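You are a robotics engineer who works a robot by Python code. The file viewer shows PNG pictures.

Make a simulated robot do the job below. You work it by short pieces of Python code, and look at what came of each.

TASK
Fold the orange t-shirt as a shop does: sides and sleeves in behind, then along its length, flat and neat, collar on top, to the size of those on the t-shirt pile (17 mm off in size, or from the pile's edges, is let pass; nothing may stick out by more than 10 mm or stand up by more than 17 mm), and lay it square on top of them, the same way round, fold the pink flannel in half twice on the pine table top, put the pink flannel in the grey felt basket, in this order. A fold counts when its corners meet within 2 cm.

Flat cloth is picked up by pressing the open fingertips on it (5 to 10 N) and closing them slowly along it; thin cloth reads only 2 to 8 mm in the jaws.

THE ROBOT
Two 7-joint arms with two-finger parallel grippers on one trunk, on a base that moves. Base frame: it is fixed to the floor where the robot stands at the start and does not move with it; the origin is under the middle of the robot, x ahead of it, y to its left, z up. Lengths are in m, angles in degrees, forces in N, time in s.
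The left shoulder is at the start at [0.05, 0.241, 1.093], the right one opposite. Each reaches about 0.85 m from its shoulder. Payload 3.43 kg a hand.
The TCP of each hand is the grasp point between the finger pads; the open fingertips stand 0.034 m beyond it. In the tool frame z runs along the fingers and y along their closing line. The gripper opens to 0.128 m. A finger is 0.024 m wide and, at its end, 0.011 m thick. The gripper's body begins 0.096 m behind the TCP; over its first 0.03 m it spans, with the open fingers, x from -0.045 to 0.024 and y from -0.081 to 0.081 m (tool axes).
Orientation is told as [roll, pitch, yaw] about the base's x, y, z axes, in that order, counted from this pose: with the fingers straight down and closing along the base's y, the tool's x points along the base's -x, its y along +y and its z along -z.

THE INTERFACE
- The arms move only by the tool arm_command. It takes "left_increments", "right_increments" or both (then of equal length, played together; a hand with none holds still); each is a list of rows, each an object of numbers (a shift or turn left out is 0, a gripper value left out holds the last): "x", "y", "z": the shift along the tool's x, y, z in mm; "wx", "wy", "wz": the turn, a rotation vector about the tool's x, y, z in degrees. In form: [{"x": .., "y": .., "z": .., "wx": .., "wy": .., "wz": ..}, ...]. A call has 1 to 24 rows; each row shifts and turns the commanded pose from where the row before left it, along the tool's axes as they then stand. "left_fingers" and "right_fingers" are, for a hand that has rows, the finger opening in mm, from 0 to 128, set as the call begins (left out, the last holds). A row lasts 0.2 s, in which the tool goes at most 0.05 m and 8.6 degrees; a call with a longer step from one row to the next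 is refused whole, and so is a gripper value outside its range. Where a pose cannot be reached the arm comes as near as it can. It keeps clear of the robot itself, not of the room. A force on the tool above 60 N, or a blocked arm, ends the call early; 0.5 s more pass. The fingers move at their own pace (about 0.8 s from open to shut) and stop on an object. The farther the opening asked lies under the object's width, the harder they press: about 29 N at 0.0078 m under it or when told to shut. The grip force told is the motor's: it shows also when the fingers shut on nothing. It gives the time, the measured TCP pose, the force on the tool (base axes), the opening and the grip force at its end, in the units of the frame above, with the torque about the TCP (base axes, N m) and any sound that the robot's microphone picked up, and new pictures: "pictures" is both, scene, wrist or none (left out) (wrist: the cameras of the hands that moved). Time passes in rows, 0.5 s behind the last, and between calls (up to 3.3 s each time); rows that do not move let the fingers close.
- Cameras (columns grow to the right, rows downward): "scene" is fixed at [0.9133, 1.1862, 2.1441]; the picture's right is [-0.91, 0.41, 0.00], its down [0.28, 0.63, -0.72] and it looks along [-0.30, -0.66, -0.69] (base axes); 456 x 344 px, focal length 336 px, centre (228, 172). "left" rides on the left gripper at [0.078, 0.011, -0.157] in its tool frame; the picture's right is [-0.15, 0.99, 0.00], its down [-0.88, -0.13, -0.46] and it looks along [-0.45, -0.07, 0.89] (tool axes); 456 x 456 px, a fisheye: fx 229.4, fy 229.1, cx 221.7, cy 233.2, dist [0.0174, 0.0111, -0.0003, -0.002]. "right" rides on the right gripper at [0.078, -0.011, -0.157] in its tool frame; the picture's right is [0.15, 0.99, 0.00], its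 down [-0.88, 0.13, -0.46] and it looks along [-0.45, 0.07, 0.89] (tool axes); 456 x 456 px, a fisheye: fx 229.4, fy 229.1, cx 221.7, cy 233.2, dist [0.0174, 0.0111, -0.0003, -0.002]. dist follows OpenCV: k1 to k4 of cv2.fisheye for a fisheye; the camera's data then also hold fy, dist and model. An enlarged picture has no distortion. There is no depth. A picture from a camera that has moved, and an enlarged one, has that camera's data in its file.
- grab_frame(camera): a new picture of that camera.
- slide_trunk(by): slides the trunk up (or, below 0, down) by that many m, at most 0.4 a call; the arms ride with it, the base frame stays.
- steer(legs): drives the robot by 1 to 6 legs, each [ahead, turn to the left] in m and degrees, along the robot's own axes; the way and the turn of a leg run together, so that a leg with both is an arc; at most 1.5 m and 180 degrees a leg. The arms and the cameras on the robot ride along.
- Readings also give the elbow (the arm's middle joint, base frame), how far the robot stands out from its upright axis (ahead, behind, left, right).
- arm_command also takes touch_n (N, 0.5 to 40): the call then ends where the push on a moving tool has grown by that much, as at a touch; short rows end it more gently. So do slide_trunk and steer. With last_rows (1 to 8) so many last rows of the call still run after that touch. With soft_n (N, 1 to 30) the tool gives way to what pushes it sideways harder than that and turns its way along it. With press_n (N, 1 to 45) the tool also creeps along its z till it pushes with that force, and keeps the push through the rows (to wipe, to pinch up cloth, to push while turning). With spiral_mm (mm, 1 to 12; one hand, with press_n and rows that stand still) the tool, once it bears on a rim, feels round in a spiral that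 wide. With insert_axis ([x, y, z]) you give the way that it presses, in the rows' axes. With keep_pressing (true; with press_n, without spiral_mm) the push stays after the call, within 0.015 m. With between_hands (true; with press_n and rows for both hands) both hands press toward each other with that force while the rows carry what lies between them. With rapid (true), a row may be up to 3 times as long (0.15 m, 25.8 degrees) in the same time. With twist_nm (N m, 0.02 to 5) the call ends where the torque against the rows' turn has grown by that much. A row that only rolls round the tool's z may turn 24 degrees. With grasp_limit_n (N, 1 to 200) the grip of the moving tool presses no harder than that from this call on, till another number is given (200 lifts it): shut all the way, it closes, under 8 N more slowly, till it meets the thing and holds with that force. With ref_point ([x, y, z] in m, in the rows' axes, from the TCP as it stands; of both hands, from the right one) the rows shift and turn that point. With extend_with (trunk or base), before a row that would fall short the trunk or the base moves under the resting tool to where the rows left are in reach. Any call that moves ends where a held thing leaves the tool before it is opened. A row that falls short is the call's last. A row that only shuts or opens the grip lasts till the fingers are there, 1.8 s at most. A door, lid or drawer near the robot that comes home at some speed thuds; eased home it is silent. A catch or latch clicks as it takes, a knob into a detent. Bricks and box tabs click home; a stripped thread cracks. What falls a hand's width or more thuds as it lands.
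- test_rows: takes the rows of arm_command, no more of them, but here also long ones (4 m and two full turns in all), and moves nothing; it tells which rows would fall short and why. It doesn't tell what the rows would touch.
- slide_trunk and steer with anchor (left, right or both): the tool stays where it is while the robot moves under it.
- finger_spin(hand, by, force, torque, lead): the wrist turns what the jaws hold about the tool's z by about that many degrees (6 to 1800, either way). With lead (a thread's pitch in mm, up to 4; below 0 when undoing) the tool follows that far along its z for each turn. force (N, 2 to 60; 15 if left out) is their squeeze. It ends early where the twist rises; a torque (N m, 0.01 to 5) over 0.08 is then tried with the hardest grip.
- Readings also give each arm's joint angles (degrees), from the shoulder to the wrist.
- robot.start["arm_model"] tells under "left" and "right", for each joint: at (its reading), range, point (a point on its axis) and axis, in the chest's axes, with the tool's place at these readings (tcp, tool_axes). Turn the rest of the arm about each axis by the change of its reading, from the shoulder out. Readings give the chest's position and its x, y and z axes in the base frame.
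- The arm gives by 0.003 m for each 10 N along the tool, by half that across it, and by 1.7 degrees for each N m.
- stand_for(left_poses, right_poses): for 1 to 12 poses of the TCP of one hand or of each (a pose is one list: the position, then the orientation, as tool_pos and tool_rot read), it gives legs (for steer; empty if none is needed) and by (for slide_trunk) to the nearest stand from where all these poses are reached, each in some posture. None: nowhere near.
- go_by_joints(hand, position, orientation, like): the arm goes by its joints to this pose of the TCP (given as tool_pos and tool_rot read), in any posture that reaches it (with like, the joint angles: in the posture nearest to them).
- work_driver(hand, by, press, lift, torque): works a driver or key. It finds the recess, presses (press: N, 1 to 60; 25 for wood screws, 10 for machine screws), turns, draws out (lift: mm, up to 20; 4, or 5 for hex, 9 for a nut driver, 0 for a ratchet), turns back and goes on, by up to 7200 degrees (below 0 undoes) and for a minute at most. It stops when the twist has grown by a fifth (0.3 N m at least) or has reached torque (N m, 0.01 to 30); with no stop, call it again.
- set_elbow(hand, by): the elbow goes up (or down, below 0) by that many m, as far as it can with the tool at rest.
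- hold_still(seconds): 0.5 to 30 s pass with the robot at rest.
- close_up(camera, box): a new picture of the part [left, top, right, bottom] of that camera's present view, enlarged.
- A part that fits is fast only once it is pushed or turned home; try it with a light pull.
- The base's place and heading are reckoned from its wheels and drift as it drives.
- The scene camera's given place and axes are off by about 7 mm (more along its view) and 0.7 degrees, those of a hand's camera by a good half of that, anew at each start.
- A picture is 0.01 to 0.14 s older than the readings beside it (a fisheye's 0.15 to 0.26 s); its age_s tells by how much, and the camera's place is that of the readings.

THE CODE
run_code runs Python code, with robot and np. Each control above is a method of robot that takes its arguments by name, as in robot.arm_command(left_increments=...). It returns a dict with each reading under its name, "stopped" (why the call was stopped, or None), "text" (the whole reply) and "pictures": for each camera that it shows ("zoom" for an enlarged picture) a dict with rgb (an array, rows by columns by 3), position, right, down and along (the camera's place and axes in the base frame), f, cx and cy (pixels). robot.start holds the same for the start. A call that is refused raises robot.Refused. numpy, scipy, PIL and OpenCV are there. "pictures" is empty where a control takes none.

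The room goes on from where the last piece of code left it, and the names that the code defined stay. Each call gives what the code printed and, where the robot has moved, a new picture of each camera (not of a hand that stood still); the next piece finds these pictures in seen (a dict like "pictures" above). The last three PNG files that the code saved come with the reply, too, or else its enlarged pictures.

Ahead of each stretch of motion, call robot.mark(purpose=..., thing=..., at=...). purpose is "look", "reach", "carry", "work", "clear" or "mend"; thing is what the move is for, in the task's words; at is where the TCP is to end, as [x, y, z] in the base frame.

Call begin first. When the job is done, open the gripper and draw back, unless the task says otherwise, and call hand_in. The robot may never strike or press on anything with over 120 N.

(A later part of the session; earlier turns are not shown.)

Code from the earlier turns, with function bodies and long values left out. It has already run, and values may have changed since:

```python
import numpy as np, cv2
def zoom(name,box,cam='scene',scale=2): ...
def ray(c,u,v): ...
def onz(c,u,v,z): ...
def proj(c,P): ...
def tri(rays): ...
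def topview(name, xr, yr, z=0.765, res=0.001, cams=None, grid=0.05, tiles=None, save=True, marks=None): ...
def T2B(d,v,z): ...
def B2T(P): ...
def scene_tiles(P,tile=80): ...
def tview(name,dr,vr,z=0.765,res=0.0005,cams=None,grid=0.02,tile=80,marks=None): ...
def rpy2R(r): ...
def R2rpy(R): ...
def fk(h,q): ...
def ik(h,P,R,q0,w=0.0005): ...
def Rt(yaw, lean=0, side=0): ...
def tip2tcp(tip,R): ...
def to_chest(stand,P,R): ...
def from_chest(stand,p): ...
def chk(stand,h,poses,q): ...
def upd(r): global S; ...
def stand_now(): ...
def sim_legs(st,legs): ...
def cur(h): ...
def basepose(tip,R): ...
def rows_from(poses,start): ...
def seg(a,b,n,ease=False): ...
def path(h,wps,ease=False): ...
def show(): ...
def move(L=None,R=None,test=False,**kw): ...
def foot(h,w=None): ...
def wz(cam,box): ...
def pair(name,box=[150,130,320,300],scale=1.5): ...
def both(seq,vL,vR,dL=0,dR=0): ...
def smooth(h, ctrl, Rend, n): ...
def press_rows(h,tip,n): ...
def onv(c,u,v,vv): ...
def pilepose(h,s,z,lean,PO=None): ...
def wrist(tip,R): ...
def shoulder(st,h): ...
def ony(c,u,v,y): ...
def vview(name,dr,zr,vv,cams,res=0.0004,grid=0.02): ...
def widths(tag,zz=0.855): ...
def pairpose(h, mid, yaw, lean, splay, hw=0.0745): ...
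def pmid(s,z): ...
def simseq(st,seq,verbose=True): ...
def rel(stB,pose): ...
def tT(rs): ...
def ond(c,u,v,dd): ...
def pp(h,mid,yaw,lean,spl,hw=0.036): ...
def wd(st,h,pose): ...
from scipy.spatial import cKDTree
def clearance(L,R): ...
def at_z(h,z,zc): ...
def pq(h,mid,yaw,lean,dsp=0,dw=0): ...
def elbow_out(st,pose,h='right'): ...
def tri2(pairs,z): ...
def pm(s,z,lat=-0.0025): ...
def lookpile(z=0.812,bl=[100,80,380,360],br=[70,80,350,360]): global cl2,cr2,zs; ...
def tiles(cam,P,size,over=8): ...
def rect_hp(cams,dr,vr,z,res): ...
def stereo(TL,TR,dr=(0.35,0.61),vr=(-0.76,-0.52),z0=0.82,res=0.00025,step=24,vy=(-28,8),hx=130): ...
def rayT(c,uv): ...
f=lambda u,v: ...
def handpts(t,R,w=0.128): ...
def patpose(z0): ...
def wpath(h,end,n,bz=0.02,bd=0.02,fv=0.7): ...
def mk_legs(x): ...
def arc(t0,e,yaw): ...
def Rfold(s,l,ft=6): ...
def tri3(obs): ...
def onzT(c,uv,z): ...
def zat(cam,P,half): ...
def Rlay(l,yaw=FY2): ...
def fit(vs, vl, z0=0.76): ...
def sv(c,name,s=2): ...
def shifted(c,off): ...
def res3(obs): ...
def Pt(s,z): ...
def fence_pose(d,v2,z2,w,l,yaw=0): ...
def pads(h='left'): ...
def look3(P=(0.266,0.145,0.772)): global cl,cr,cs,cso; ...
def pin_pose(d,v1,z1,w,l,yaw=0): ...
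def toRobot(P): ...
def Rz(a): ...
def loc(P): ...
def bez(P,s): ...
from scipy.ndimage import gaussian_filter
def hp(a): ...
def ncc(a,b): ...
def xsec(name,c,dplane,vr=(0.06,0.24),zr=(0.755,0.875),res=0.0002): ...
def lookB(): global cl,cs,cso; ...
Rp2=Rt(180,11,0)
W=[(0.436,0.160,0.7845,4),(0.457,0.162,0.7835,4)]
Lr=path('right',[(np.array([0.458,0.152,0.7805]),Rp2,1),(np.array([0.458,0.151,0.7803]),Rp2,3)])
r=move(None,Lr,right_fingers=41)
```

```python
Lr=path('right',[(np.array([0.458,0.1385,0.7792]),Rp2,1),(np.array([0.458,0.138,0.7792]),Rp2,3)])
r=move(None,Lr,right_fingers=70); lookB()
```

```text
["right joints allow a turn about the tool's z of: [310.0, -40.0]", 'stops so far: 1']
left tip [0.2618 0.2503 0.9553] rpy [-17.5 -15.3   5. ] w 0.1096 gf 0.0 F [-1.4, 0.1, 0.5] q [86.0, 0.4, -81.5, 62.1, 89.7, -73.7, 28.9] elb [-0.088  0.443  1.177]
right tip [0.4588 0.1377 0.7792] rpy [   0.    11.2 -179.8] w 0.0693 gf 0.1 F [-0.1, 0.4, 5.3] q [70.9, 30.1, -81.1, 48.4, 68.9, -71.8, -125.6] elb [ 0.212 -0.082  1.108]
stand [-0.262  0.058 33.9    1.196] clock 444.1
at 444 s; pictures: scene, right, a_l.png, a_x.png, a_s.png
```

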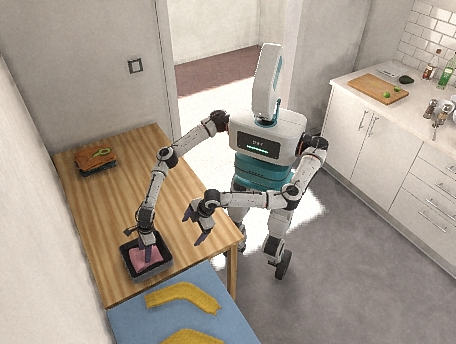

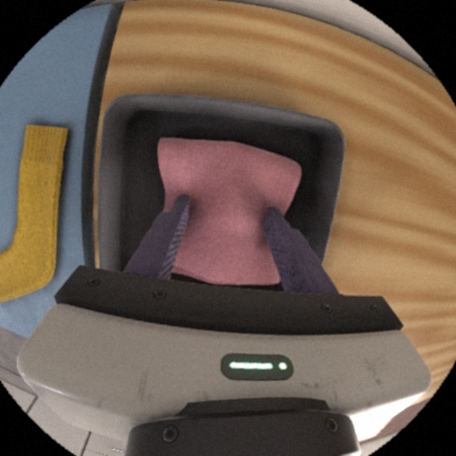

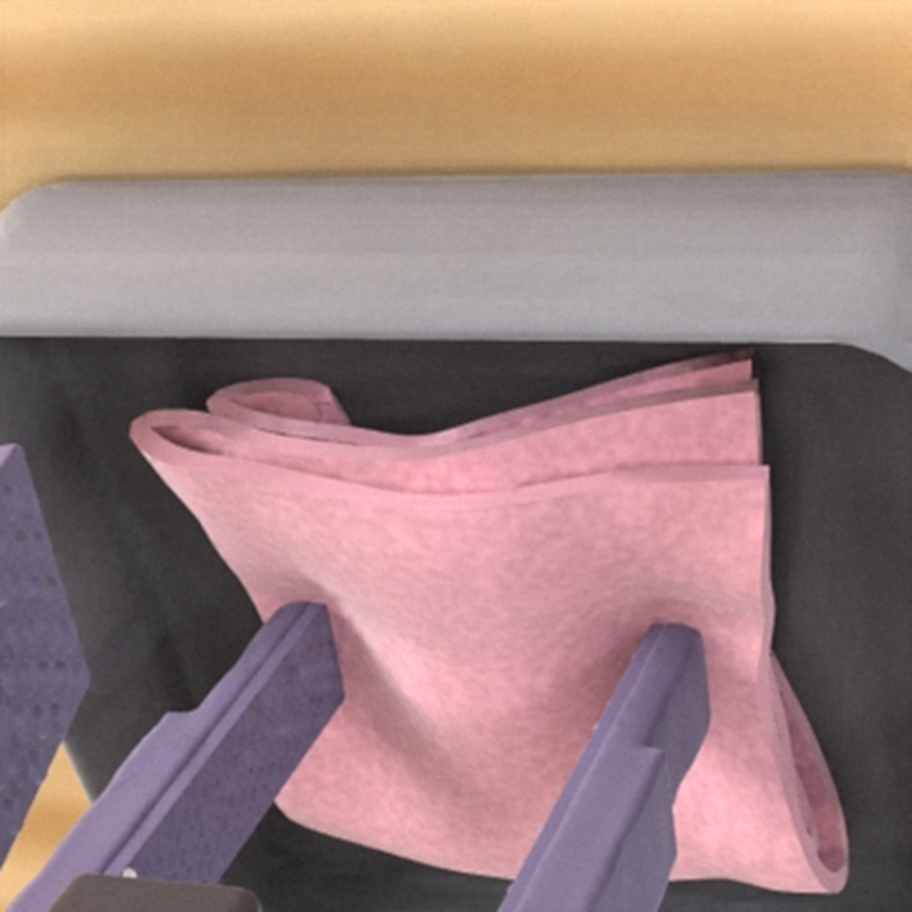

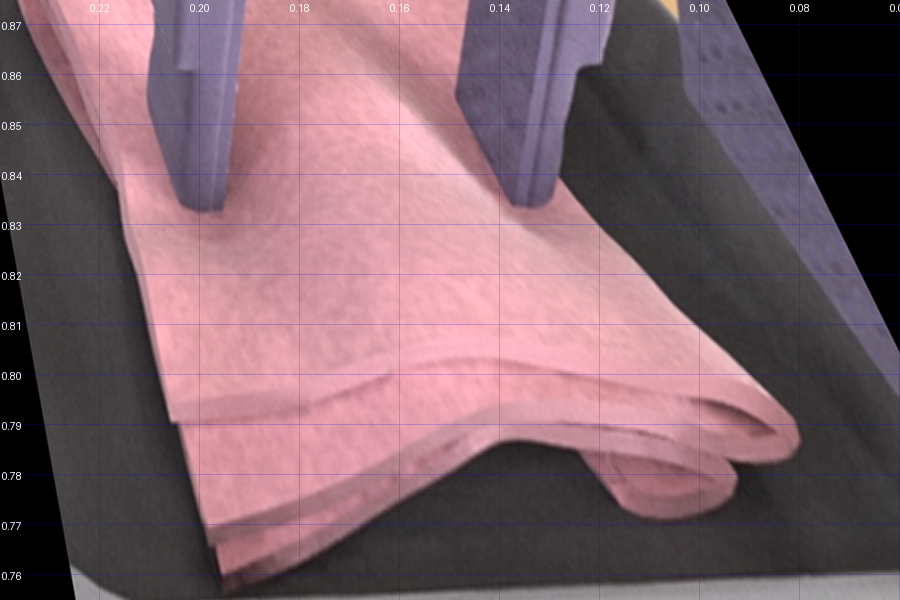

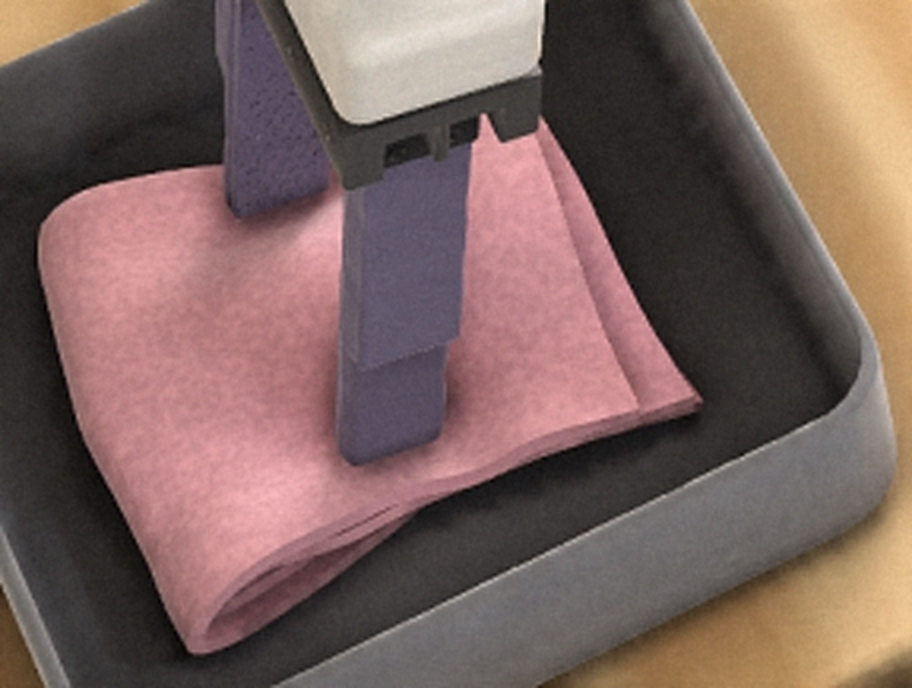

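```python
Lr=path('right',[(np.array([0.4585,0.1328,0.7782]),Rp2,1),(np.array([0.4585,0.1325,0.7782]),Rp2,3)])
r=move(None,Lr,right_fingers=82); lookB()
```

```text
["right joints allow a turn about the tool's z of: [310.0, -40.0]", 'stops so far: 1']
left tip [0.2618 0.2504 0.9553] rpy [-17.5 -15.3   5. ] w 0.1096 gf 0.0 F [-1.2, 0.5, 0.7] q [86.0, 0.4, -81.5, 62.1, 89.7, -73.7, 29.0] elb [-0.088  0.443  1.177]
right tip [0.458  0.1323 0.7784] rpy [-1.000e-01  1.080e+01  1.796e+02] w 0.0819 gf 0.1 F [0.4, 1.1, 6.1] q [70.7, 30.9, -80.9, 49.0, 69.2, -72.0, -125.4] elb [ 0.212 -0.087  1.107]
stand [-0.262  0.058 33.9    1.196] clock 445.0
at 445 s; pictures: scene, right, a_l.png, a_x.png, a_s.png
```

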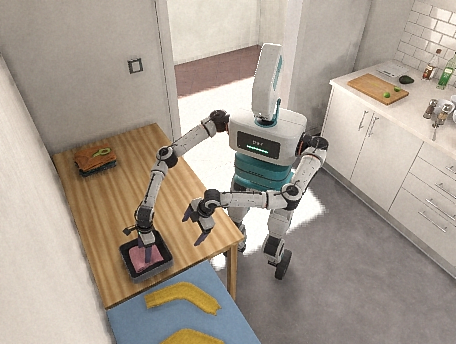

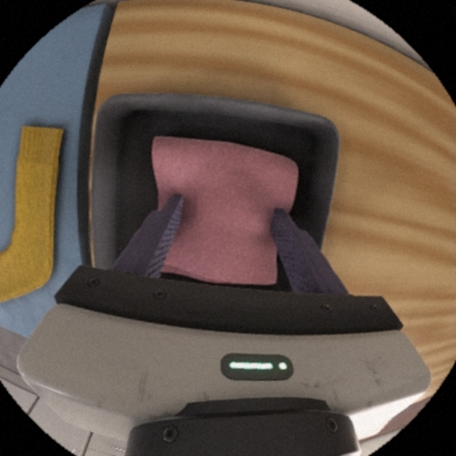

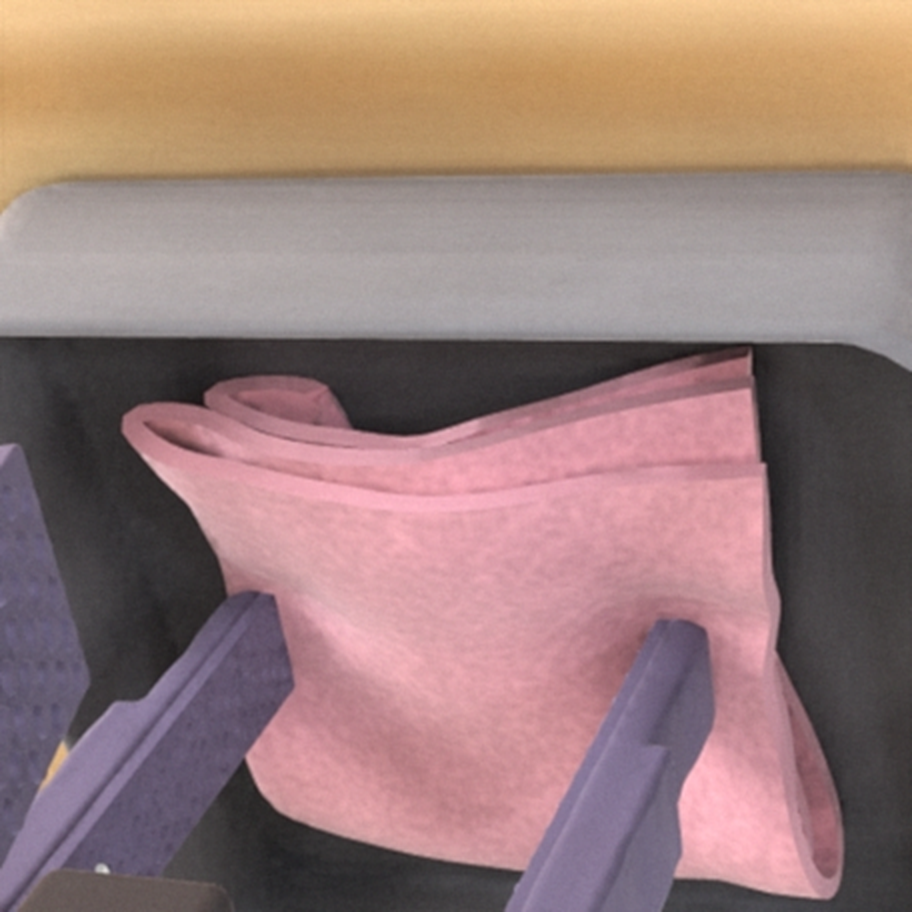

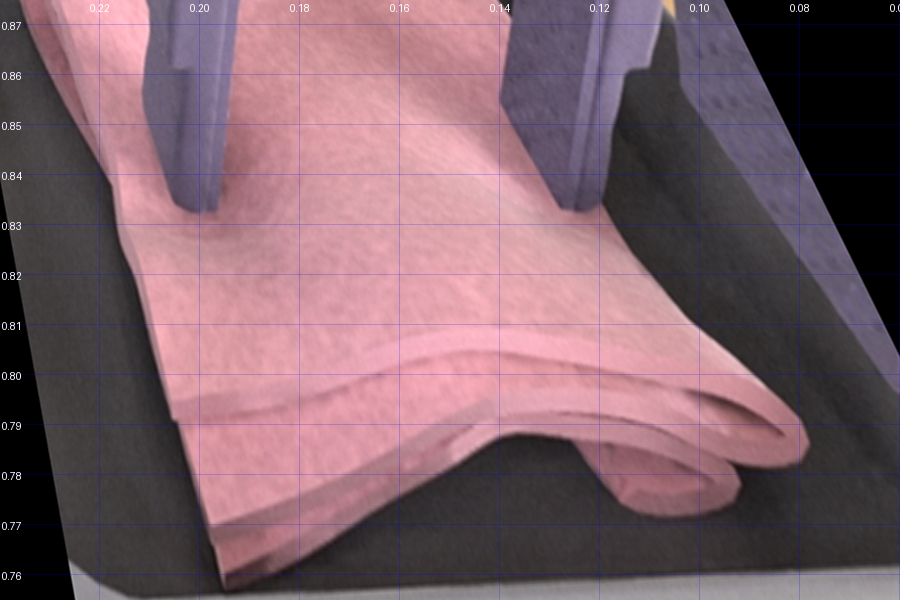

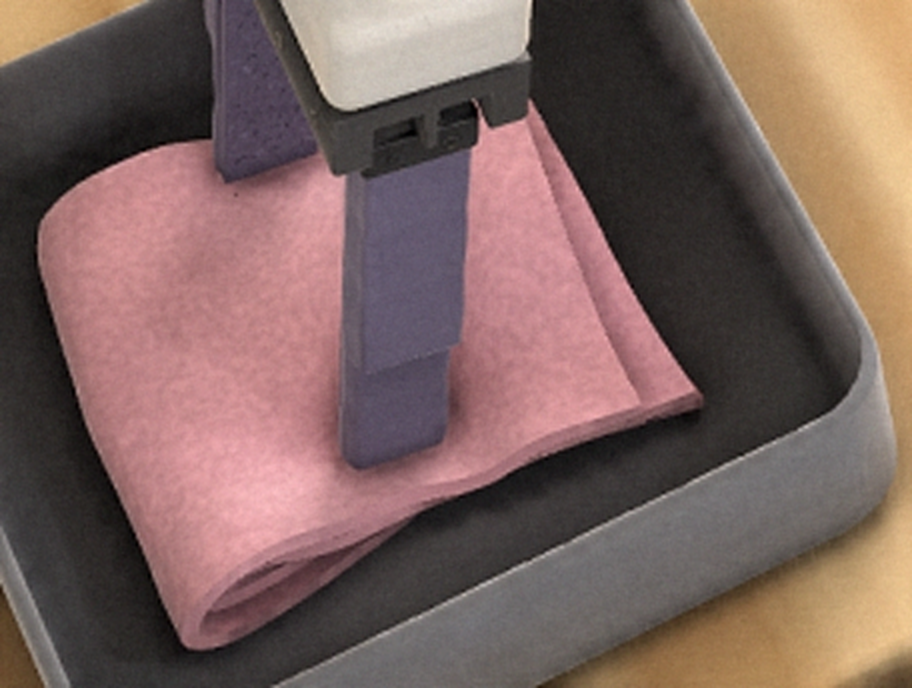

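```python
t0,R0c=cur('right')
Lr=path('right',[(t0+np.array([-0.001,0,0.012]),R0c,2),(t0+np.array([-0.006,0.003,0.04]),R0c,2),(np.array([0.432,0.155,0.862]),Rt(180,8,0),4)])
print(clearance([cur('left')]*len(Lr),Lr))
robot.mark(purpose='clear',thing='pink flannel',at=basepose(*Lr[-1])[0])
r=move(None,Lr)
cl=zat('left',(0.40,0.15,0.79),42); sv(cl,'a_l')
cs=zat('scene',(0.44,0.15,0.78),24); sv(cs,'a_s'); cso=shifted(cs,(-0.0055,0.0115))
cr=zat('right',(0.45,0.14,0.78),85); sv(cr,'a_r')
```

```text
[0.078, 0.078, 0.078, 0.078, 0.077, 0.076, 0.076, 0.073]
["right joints allow a turn about the tool's z of: [300.0, -50.0]", 'stops so far: 1']
left tip [0.2622 0.2504 0.955 ] rpy [-17.5 -15.2   5. ] w 0.1096 gf 0.0 F [-1.1, 0.5, 0.7] q [86.0, 0.4, -81.5, 62.1, 89.8, -73.7, 29.0] elb [-0.088  0.443  1.177]
right tip [0.4312 0.1545 0.8593] rpy [   0.2    8.1 -179.9] w 0.0823 gf 0.1 F [-0.1, -0.6, 0.4] q [77.2, 32.4, -78.2, 58.0, 71.3, -84.3, -121.0] elb [ 0.221 -0.09   1.139]
stand [-0.262  0.058 33.9    1.196] clock 447.1
at 447 s; pictures: scene, right, a_l.png, a_s.png, a_r.png
```

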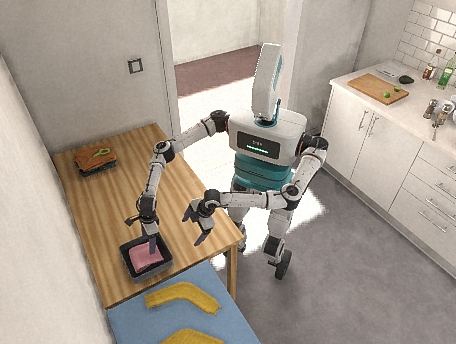

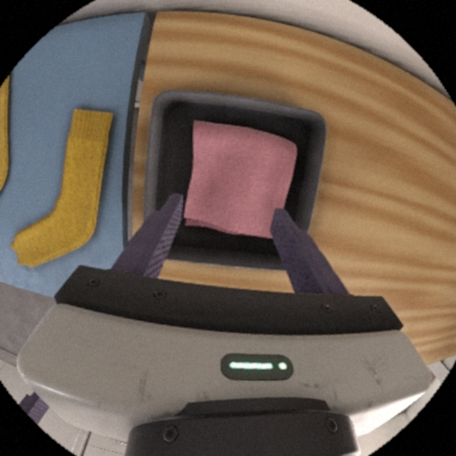

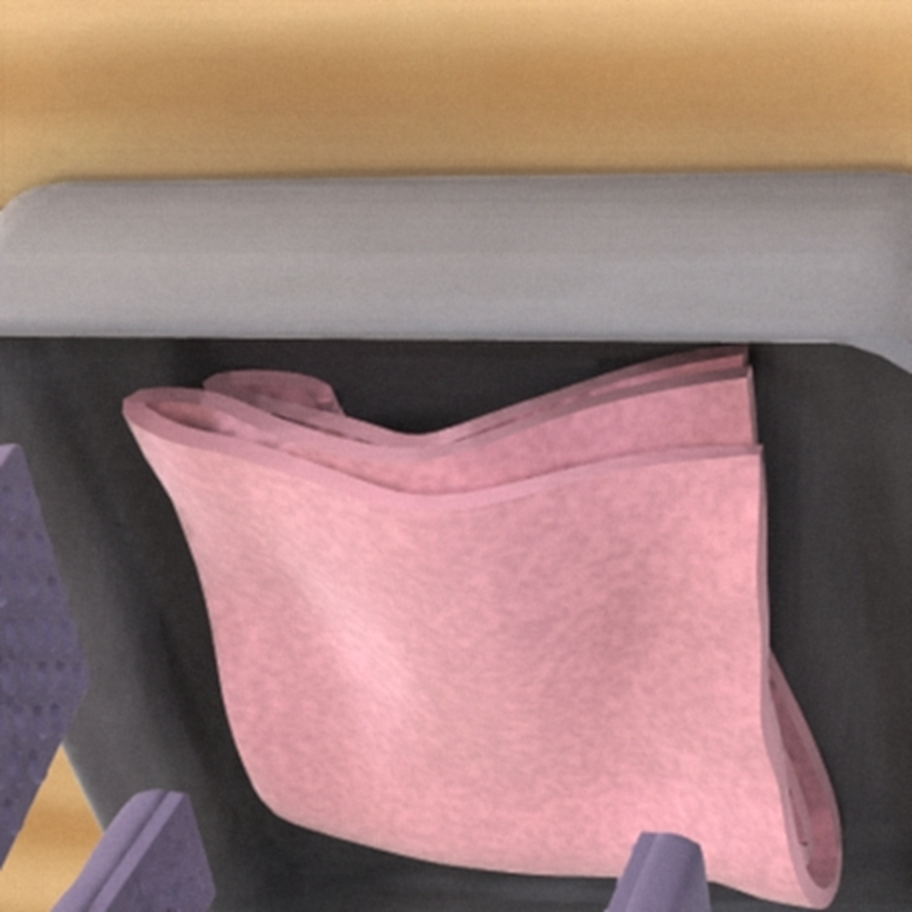

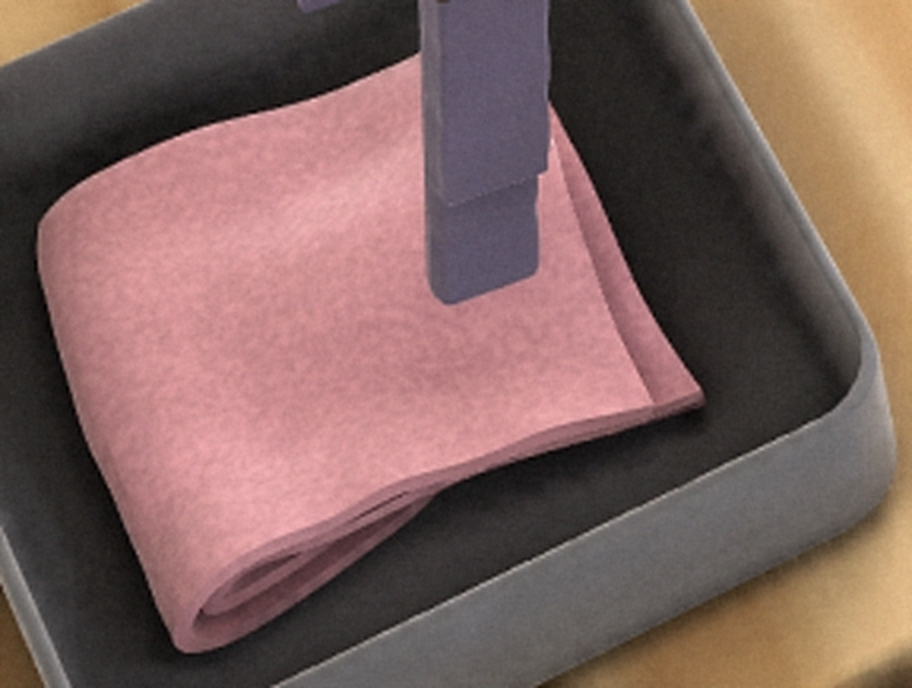

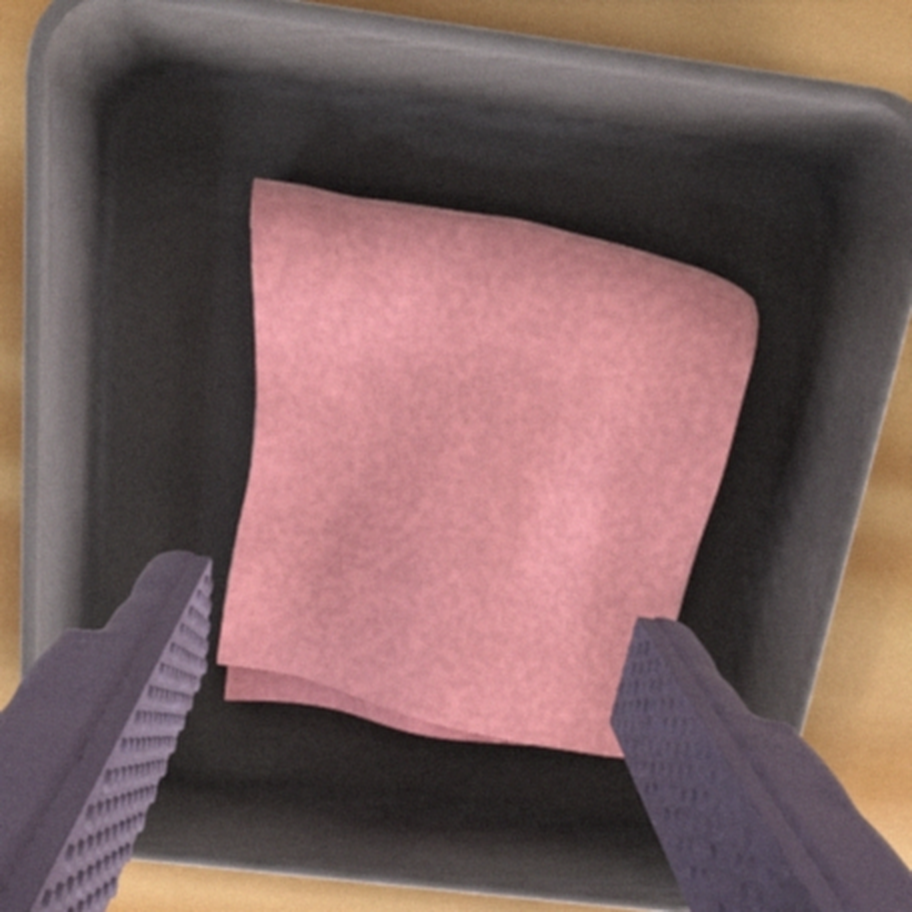

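```python
Pc=(0.39,0.198,0.775)
cl7=zat('left',Pc,14); sv(cl7,'a_l')
cs7=zat('scene',(0.41,0.198,0.775),11); sv(cs7,'a_s'); cs7o=shifted(cs7,(-0.0055,0.0115))
cr7=zat('right',Pc,16); sv(cr7,'a_r')
```

```text
at 447 s; pictures: a_l.png, a_s.png, a_r.png
```

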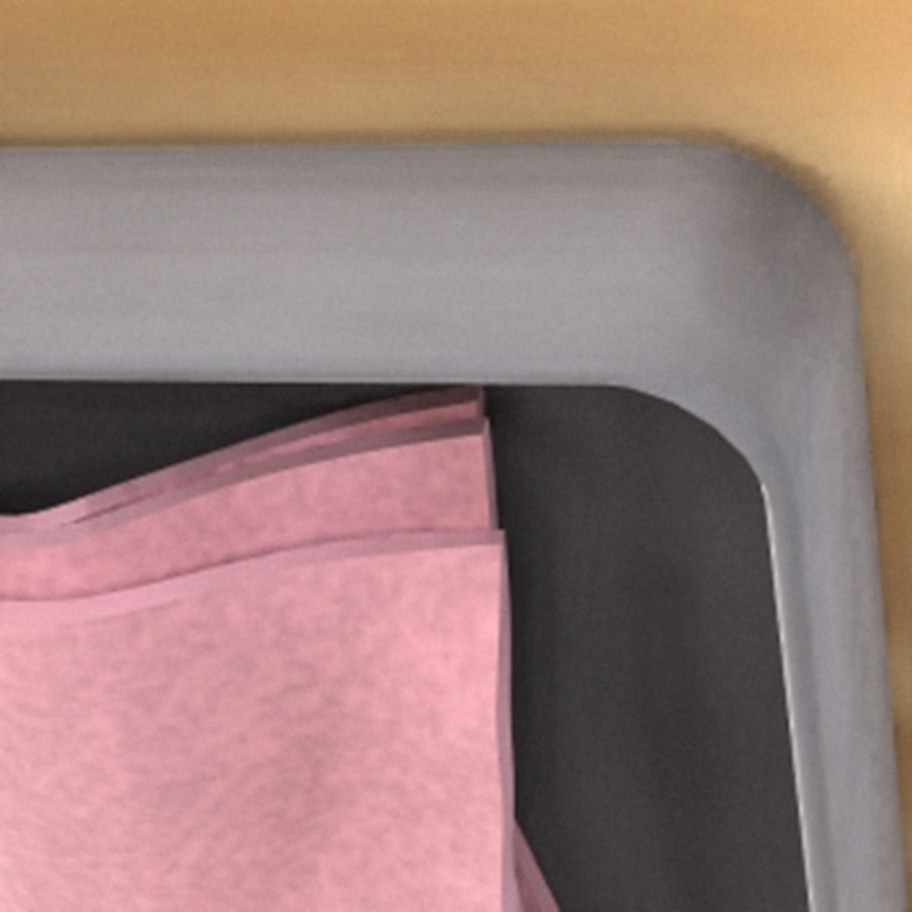

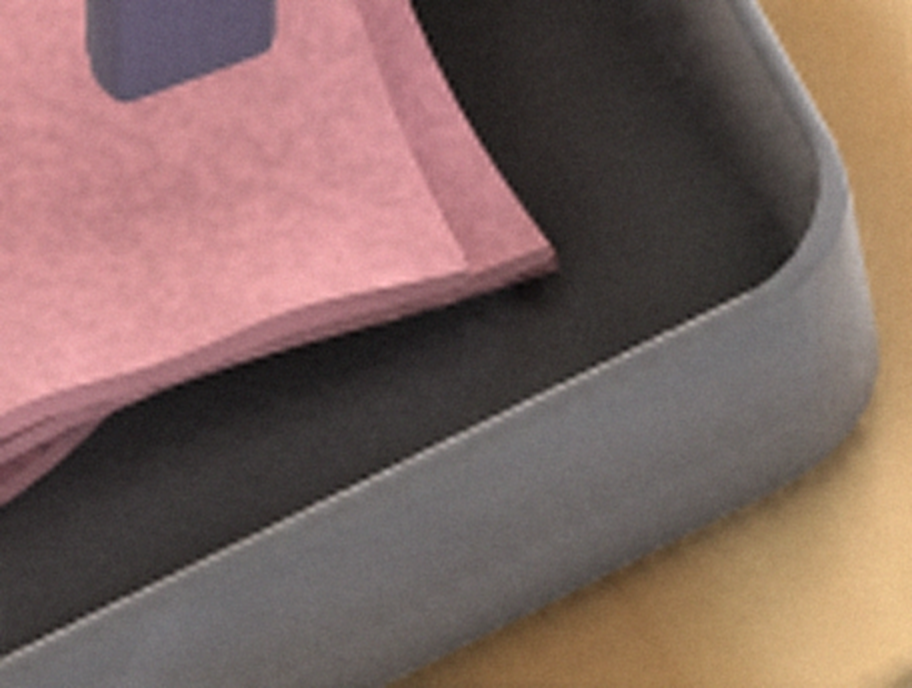

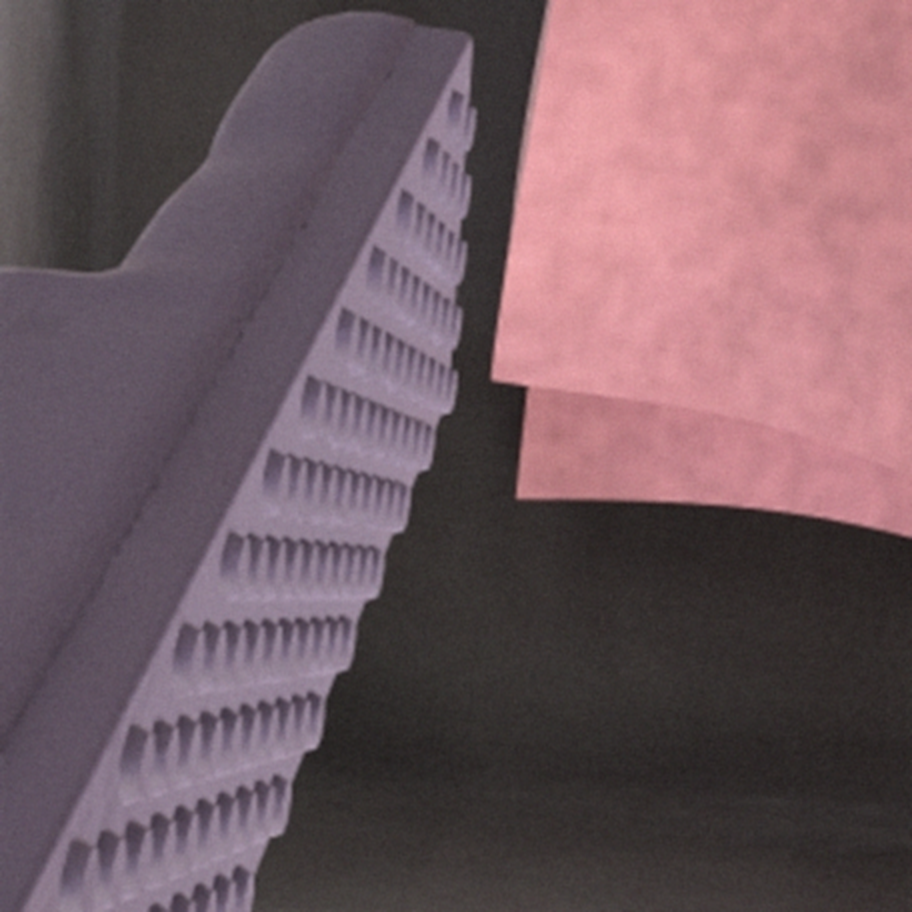

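```python
A,e=res3([(cl7,(499,545)),(cr7,(491,379))]); B,e2=res3([(cl7,(483,435)),(cr7,(516,498))]); print(A,e,B,e2)
print('scene check',res3([(cl7,(499,545)),(cs7o,(466,272))]),res3([(cl7,(483,435)),(cs7o,(550,247))]),res3([(cl7,(478,401)),(cs7o,(556,262))]))
C=onzT(cl7,(478,401),B[2]-0.0058); print('C',C, 'AC',np.round((A-C)*1e3,1),'AB',np.round((A-B)*1e3,1))
cs8=zat('scene',(0.47,0.20,0.775),14); sv(cs8,'a_s'); cs8o=shifted(cs8,(-0.0055,0.0115))
raw,_=tview('a_t',(0.37,0.54),(0.12,0.24),z=0.766,res=0.0002,cams=[cso])
cl8=zat('left',(0.47,0.195,0.775),24); sv(cl8,'a_l')
```

```text
[0.3998 0.2013 0.7794] [0.0003 0.0003] [0.3875 0.1989 0.7728] [0.0001 0.0001]
scene check (array([0.3995, 0.2   , 0.781 ]), array([0.0015, 0.0015])) (array([0.3867, 0.1983, 0.7749]), array([0.0012, 0.0012])) (array([0.3861, 0.1965, 0.7683]), array([0.0009, 0.0009]))
C [0.3865215  0.19691528 0.767     ] AC [13.3  4.4 12.4] AB [12.3  2.4  6.6]
at 447 s; pictures: a_s.png, a_t.png, a_l.png
```

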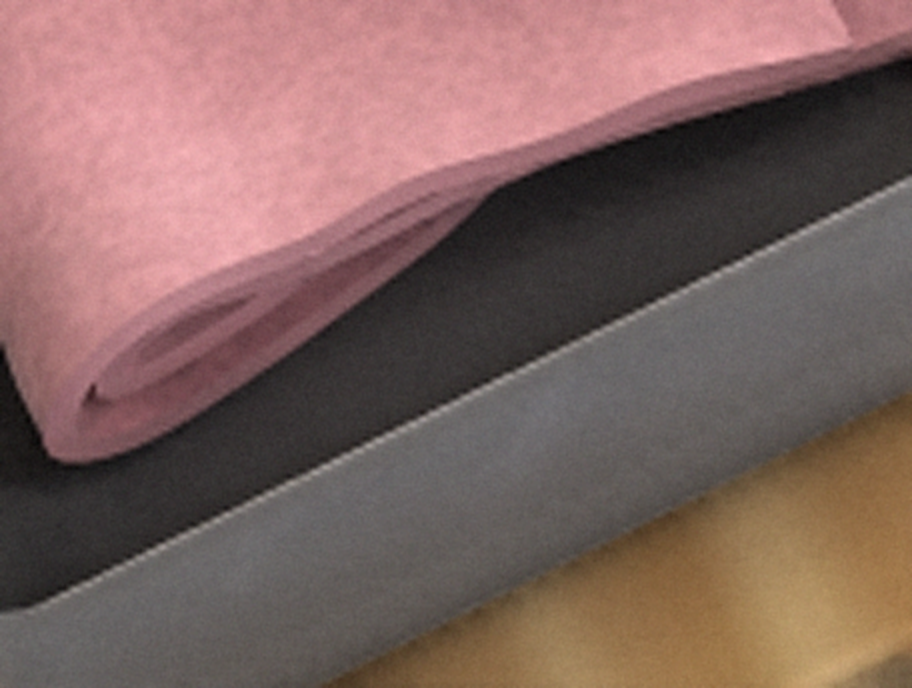

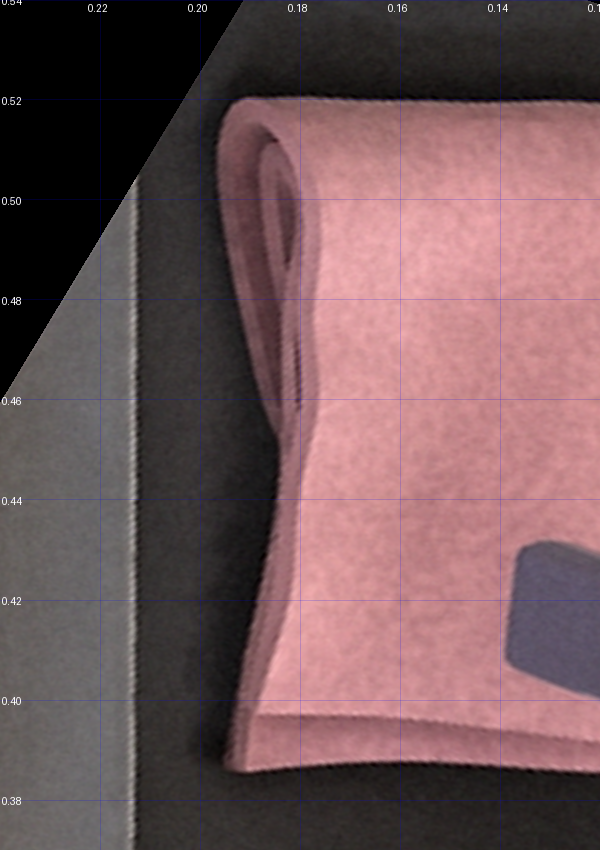

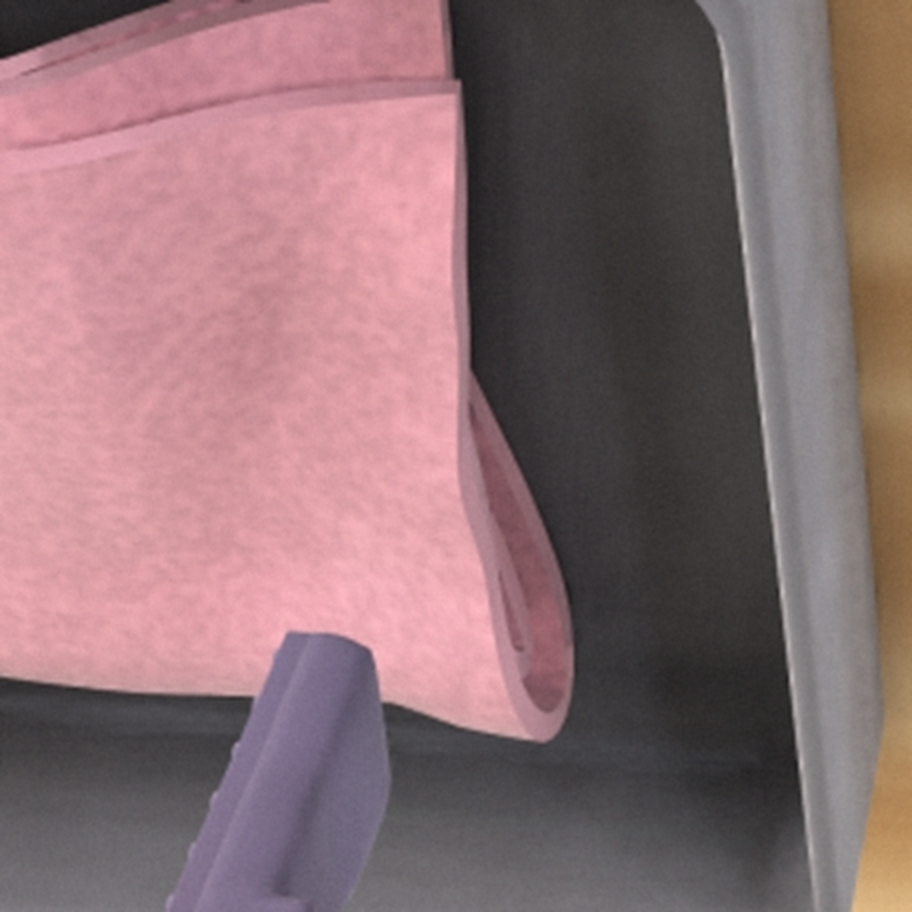

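```python
def curve3(c1,pts1,c2,poly2,zr=(0.755,0.82)):
    out=[]; poly2=np.array(poly2,float)/2
    dense=np.vstack([np.linspace(poly2[i],poly2[i+1],40) for i in range(len(poly2)-1)]); tree=cKDTree(dense)
    for uv in pts1:
        zs_=np.arange(zr[0],zr[1],0.0002); P=np.array([onzT(c1,uv,z_) for z_ in zs_])
        q=proj(c2,np.array([T2B(*p) for p in P])); dd,_=tree.query(q); i=dd.argmin(); out.append(np.round(np.append(P[i],dd[i]),4))
    return out
Dscene=[(85,463),(130,452),(200,415),(300,350),(400,275),(460,222),(497,187)]
for p in curve3(cl8,[(573,660),(570,600),(555,545),(530,485),(500,425),(475,378)],cs8o,Dscene): print('D',p)
Ascene=[(60,410),(110,345),(190,285),(300,243),(400,183),(480,156),(560,132),(660,92),(760,65),(848,45)]
for p in curve3(cl8,[(500,640),(485,580),(462,510),(458,440),(455,350),(451,250),(454,150)],cs8o,Ascene): print('A side',p)
Bright=[(225,699),(290,701),(340,712),(420,734),(470,741),(500,742)]
for p in curve3(cl,[(745,378),(680,385),(600,405),(520,432),(470,452),(410,462)],cr,Bright): print('B end',p)
Aright=[(218,663),(290,675),(350,694),(420,720),(480,738),(560,751),(625,757)]
for p in curve3(cl,[(757,456),(670,461),(580,482),(500,503),(440,511),(370,502),(280,472),(200,452),(150,438)],cr,Aright): print('A end',p)
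cl9=zat('left',(0.392,0.12,0.778),22); sv(cl9,'a_l')
```

```text
D [0.4943 0.2098 0.789  0.1489]
D [0.4698 0.2138 0.8    6.2162]
D [ 0.4687  0.21    0.791  12.3441]
D [ 0.4675  0.2045  0.781  15.3612]
D [ 0.4667  0.198   0.7704 16.228 ]
D [ 0.466   0.1925  0.7618 16.2515]
A side [0.4633 0.2078 0.8142 0.3349]
A side [0.4577 0.2052 0.8088 0.1186]
A side [0.4525 0.201  0.8014 0.3469]
A side [0.4428 0.2007 0.798  0.023 ]
A side [0.427  0.202  0.7976 0.0784]
A side [0.4139 0.2019 0.793  0.3183]
A side [0.4011 0.2028 0.7886 0.394 ]
B end [0.3877 0.1981 0.7724 0.2398]
B end [0.3891 0.186  0.7734 0.1849]
B end [0.3906 0.1719 0.7784 0.2849]
B end [0.3916 0.1586 0.786  0.5027]
B end [0.3921 0.1507 0.7918 0.1007]
B end [0.3922 0.1402 0.7954 0.1712]
A end [0.3998 0.2005 0.7794 0.3579]
A end [0.4    0.1847 0.7818 0.2026]
A end [0.4    0.1696 0.7892 0.2002]
A end [0.3995 0.1566 0.7968 0.47  ]
A end [0.3985 0.1466 0.8012 0.2412]
A end [0.3964 0.1338 0.8022 0.4165]
A end [0.3939 0.1151 0.7982 0.3774]
A end [0.3927 0.0979 0.795  0.378 ]
A end [0.3923 0.0865 0.7922 0.1756]
at 447 s; pictures: a_l.png
```

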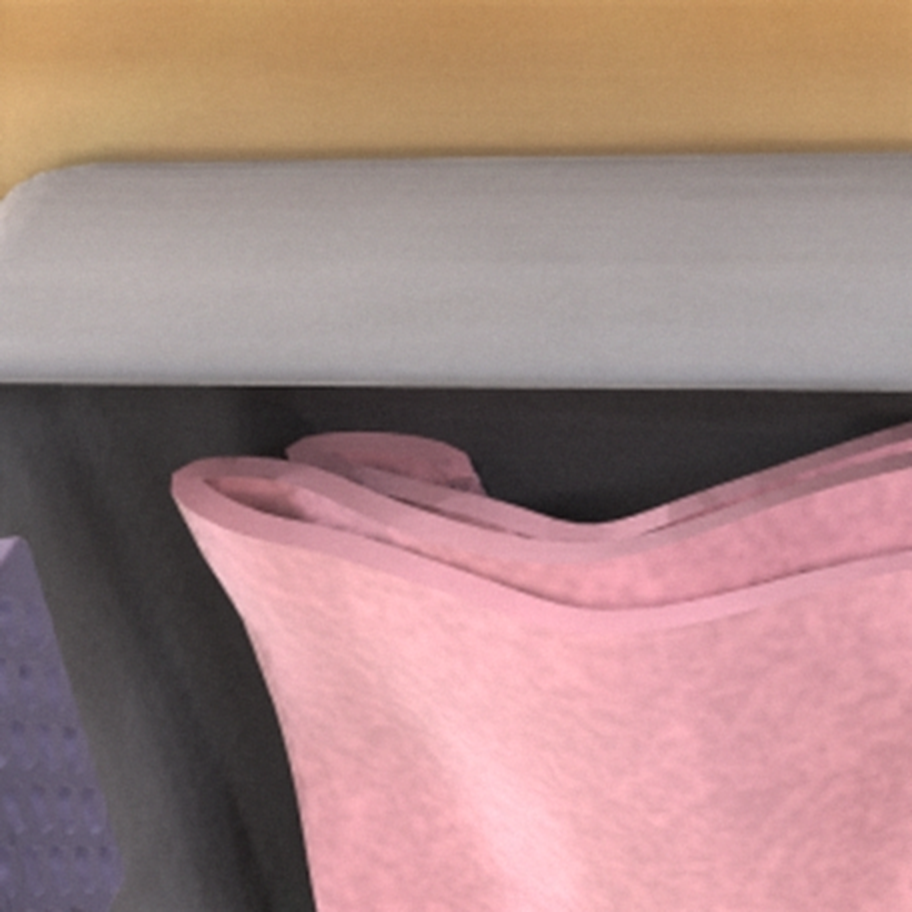

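```python
from scipy.ndimage import uniform_filter, median_filter
import matplotlib; matplotlib.use('Agg'); import matplotlib.pyplot as plt
def hmap(c1,c2,dr=(0.38,0.53),vr=(0.065,0.215),zs_=np.arange(0.766,0.812,0.0005),res=0.0005,win=25):
    best=None; vol=[]
    for z_ in zs_:
        a=hp2(tview(None,dr,vr,z=z_,res=res,cams=[c1])[0]); b=hp2(tview(None,dr,vr,z=z_,res=res,cams=[c2])[0])
        vol.append(uniform_filter(a*b,win)/np.sqrt(uniform_filter(a*a,win)*uniform_filter(b*b,win)+1e-12))
    vol=np.array(vol); vol=gaussian_filter(vol,(1,3,3)); return zs_[vol.argmax(0)],vol.max(0)
def hp2(a):
    g=a.astype(float).mean(2)+5; return np.clip((gaussian_filter(g,1.0)-gaussian_filter(g,5))/gaussian_filter(g,5),-0.02,0.02)
clh=zat('left',(0.45,0.14,0.785),42); crh=zat('right',(0.45,0.14,0.785),70)
H,Cc=hmap(clh,crh)
def showH(H,Cc,name='a_h'):
    fig,ax=plt.subplots(1,2,figsize=(13,6)); ext=[0.215,0.065,0.38,0.53]
    im=ax[0].imshow(np.where(Cc>0.3,H,np.nan),extent=ext,cmap='turbo',vmin=0.775,vmax=0.806); plt.colorbar(im,ax=ax[0]); ax[1].imshow(Cc,extent=ext); plt.tight_layout(); plt.savefig(name+'.png',dpi=80); plt.close()
showH(H,Cc)
```

```text
Traceback (most recent call last):
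  File "code212", line 2, in <module>
    import matplotlib; matplotlib.use('Agg'); import matplotlib.pyplot as plt
    ^^^^^^^^^^^^^^^^^
ModuleNotFoundError: No module named 'matplotlib'
at 447 s; pictures: none, as the robot has not moved
```

```python
from scipy.ndimage import uniform_filter
def hp2(a):
    g=a.astype(float).mean(2)+5; return np.clip((gaussian_filter(g,1.0)-gaussian_filter(g,5))/gaussian_filter(g,5),-0.02,0.02)
def hmap(c1,c2,dr=(0.38,0.53),vr=(0.065,0.215),zs_=np.arange(0.766,0.812,0.0005),res=0.0005,win=25):
    vol=[]
    for z_ in zs_:
        a=hp2(tview(None,dr,vr,z=z_,res=res,cams=[c1])[0]); b=hp2(tview(None,dr,vr,z=z_,res=res,cams=[c2])[0])
        vol.append(uniform_filter(a*b,win)/np.sqrt(uniform_filter(a*a,win)*uniform_filter(b*b,win)+1e-12))
    vol=np.array(vol); vol=gaussian_filter(vol,(1,3,3)); return zs_[vol.argmax(0)],vol.max(0)
def printH(H,Cc,dr=(0.38,0.53),vr=(0.065,0.215),res=0.0005):
    vs=np.arange(0.205,0.07,-0.01); print('      '+' '.join('%3d'%round(v*1000) for v in vs))
    for d_ in np.arange(0.52,0.385,-0.01):
        i=int((dr[1]-d_)/res); row=[]
        for v in vs:
            j=int((vr[1]-v)/res); row.append('%3d'%round(H[i,j]*1000) if Cc[i,j]>0.25 else '  .')
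        print('%.3f '%d_+' '.join(row))
clh=zat('left',(0.45,0.14,0.785),42); crh=zat('right',(0.45,0.14,0.785),70)
H,Cc=hmap(clh,crh); printH(H,Cc); print(np.median(Cc))
_=tview('a_t',(0.35,0.55),(0.045,0.245),z=0.788,res=0.00025,cams=[crh])
```

```text
205 195 185 175 165 155 145 135 125 115 105  95  85  75
0.520 782 782 780   . 791 779 779 780 781 781 780 779 778 778
0.510 769 787   . 792 811   . 781 779 808 783 781 779 779 780
0.500 767 789 780 777 776 787 787 788 788 788 787 787   . 782
0.490 768 788 787 784 784 785 787 788 788 787 786 786 787 784
0.480 788 787 786 783 783 785 787 788 788 787 784 784 787 785
0.470 771 787 785 783 783 786 789 790 789 786 784 784 786 782
0.460 774 785 784 783 784 787 791 791 790 785 784 784 785 780
0.450 777 784 783 783 784 790 793 793 792 787 784 783 783 778
0.440 782 783 783 783 781 791 795 795 794 800 785 784 783 776
0.430 782 784 783 784 787 795 796 797   . 789 810 812   . 771
0.420 810 783 783 785 787 796 797   . 797   . 810 809   .   .
0.410 772 782 782 785 788 796 800 801 797 796 809 806   .   .
0.400 773 780 781 790 778 789 801 801 798 796 794 804   .   .
0.390 771 773 790 770 771 783 789 789 787 777 776 782 782 767
0.5133862026769129
at 447 s; pictures: a_t.png
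```

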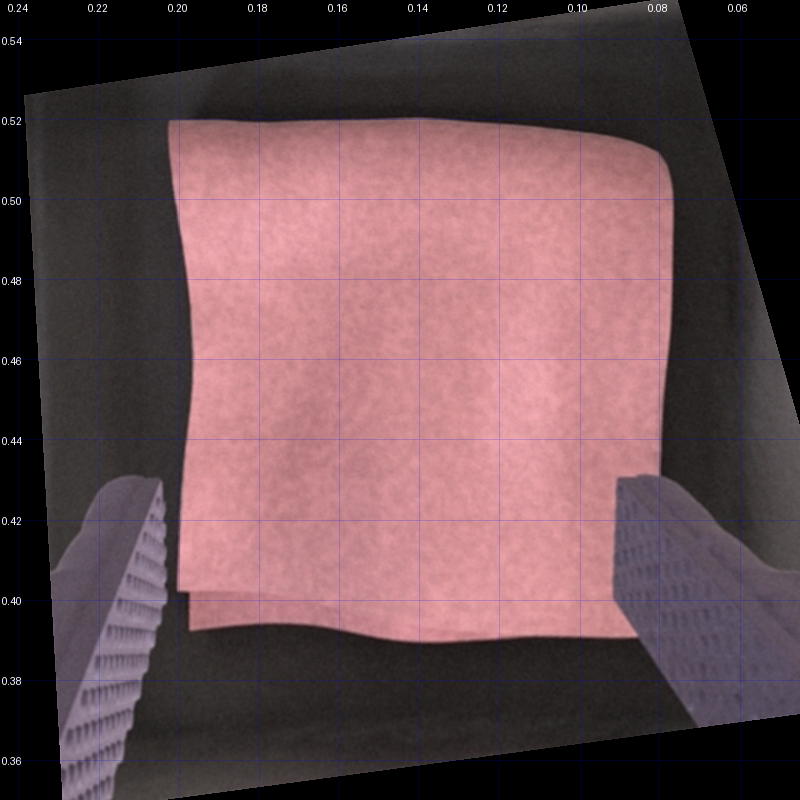

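```python
Rq=Rt(180,8,0)
robot.mark(purpose='work',thing='pink flannel',at=basepose(np.array([0.455,0.137,0.779]),Rq)[0])
Lr=smooth('right',[(0.45,0.14,0.835),(0.455,0.137,0.82),(0.455,0.137,0.80)],Rq,5)
Lr+=seg(Lr[-1],(np.array([0.455,0.137,0.7785]),Rq),6)+[(np.array([0.455,0.137,0.7785]),Rq)]
move(None,Lr,test=True)
r=move(None,Lr,right_fingers=3,grasp_limit_n=25)
def lookC():
    global cl,cs,cso
    cl=zat('left',(0.41,0.15,0.785),42); sv(cl,'a_l')
    cs=zat('scene',(0.44,0.15,0.78),24); sv(cs,'a_s'); cso=shifted(cs,(-0.0055,0.0115))
    tview('a_t',(0.37,0.54),(0.10,0.24),z=0.766,res=0.0002,cams=[cso])
lookC()
```

```text
every row is in reach
["right joints allow a turn about the tool's z of: [310.0, -40.0]", 'stops so far: 1']
left tip [0.2618 0.2503 0.9551] rpy [-17.5 -15.3   5. ] w 0.1096 gf 0.0 F [-1.0, 0.7, 0.6] q [86.0, 0.4, -81.5, 62.1, 89.7, -73.7, 28.9] elb [-0.088  0.443  1.177]
right tip [0.4556 0.1378 0.7817] rpy [ -0.2   7.9 180. ] w 0.0068 gf 13.8 F [-0.1, -0.1, 7.0] q [71.3, 28.1, -79.3, 43.3, 71.4, -74.0, -129.8] elb [ 0.211 -0.071  1.109]
stand [-0.262  0.058 33.9    1.196] clock 449.9
at 450 s; pictures: scene, right, a_l.png, a_s.png, a_t.png
```

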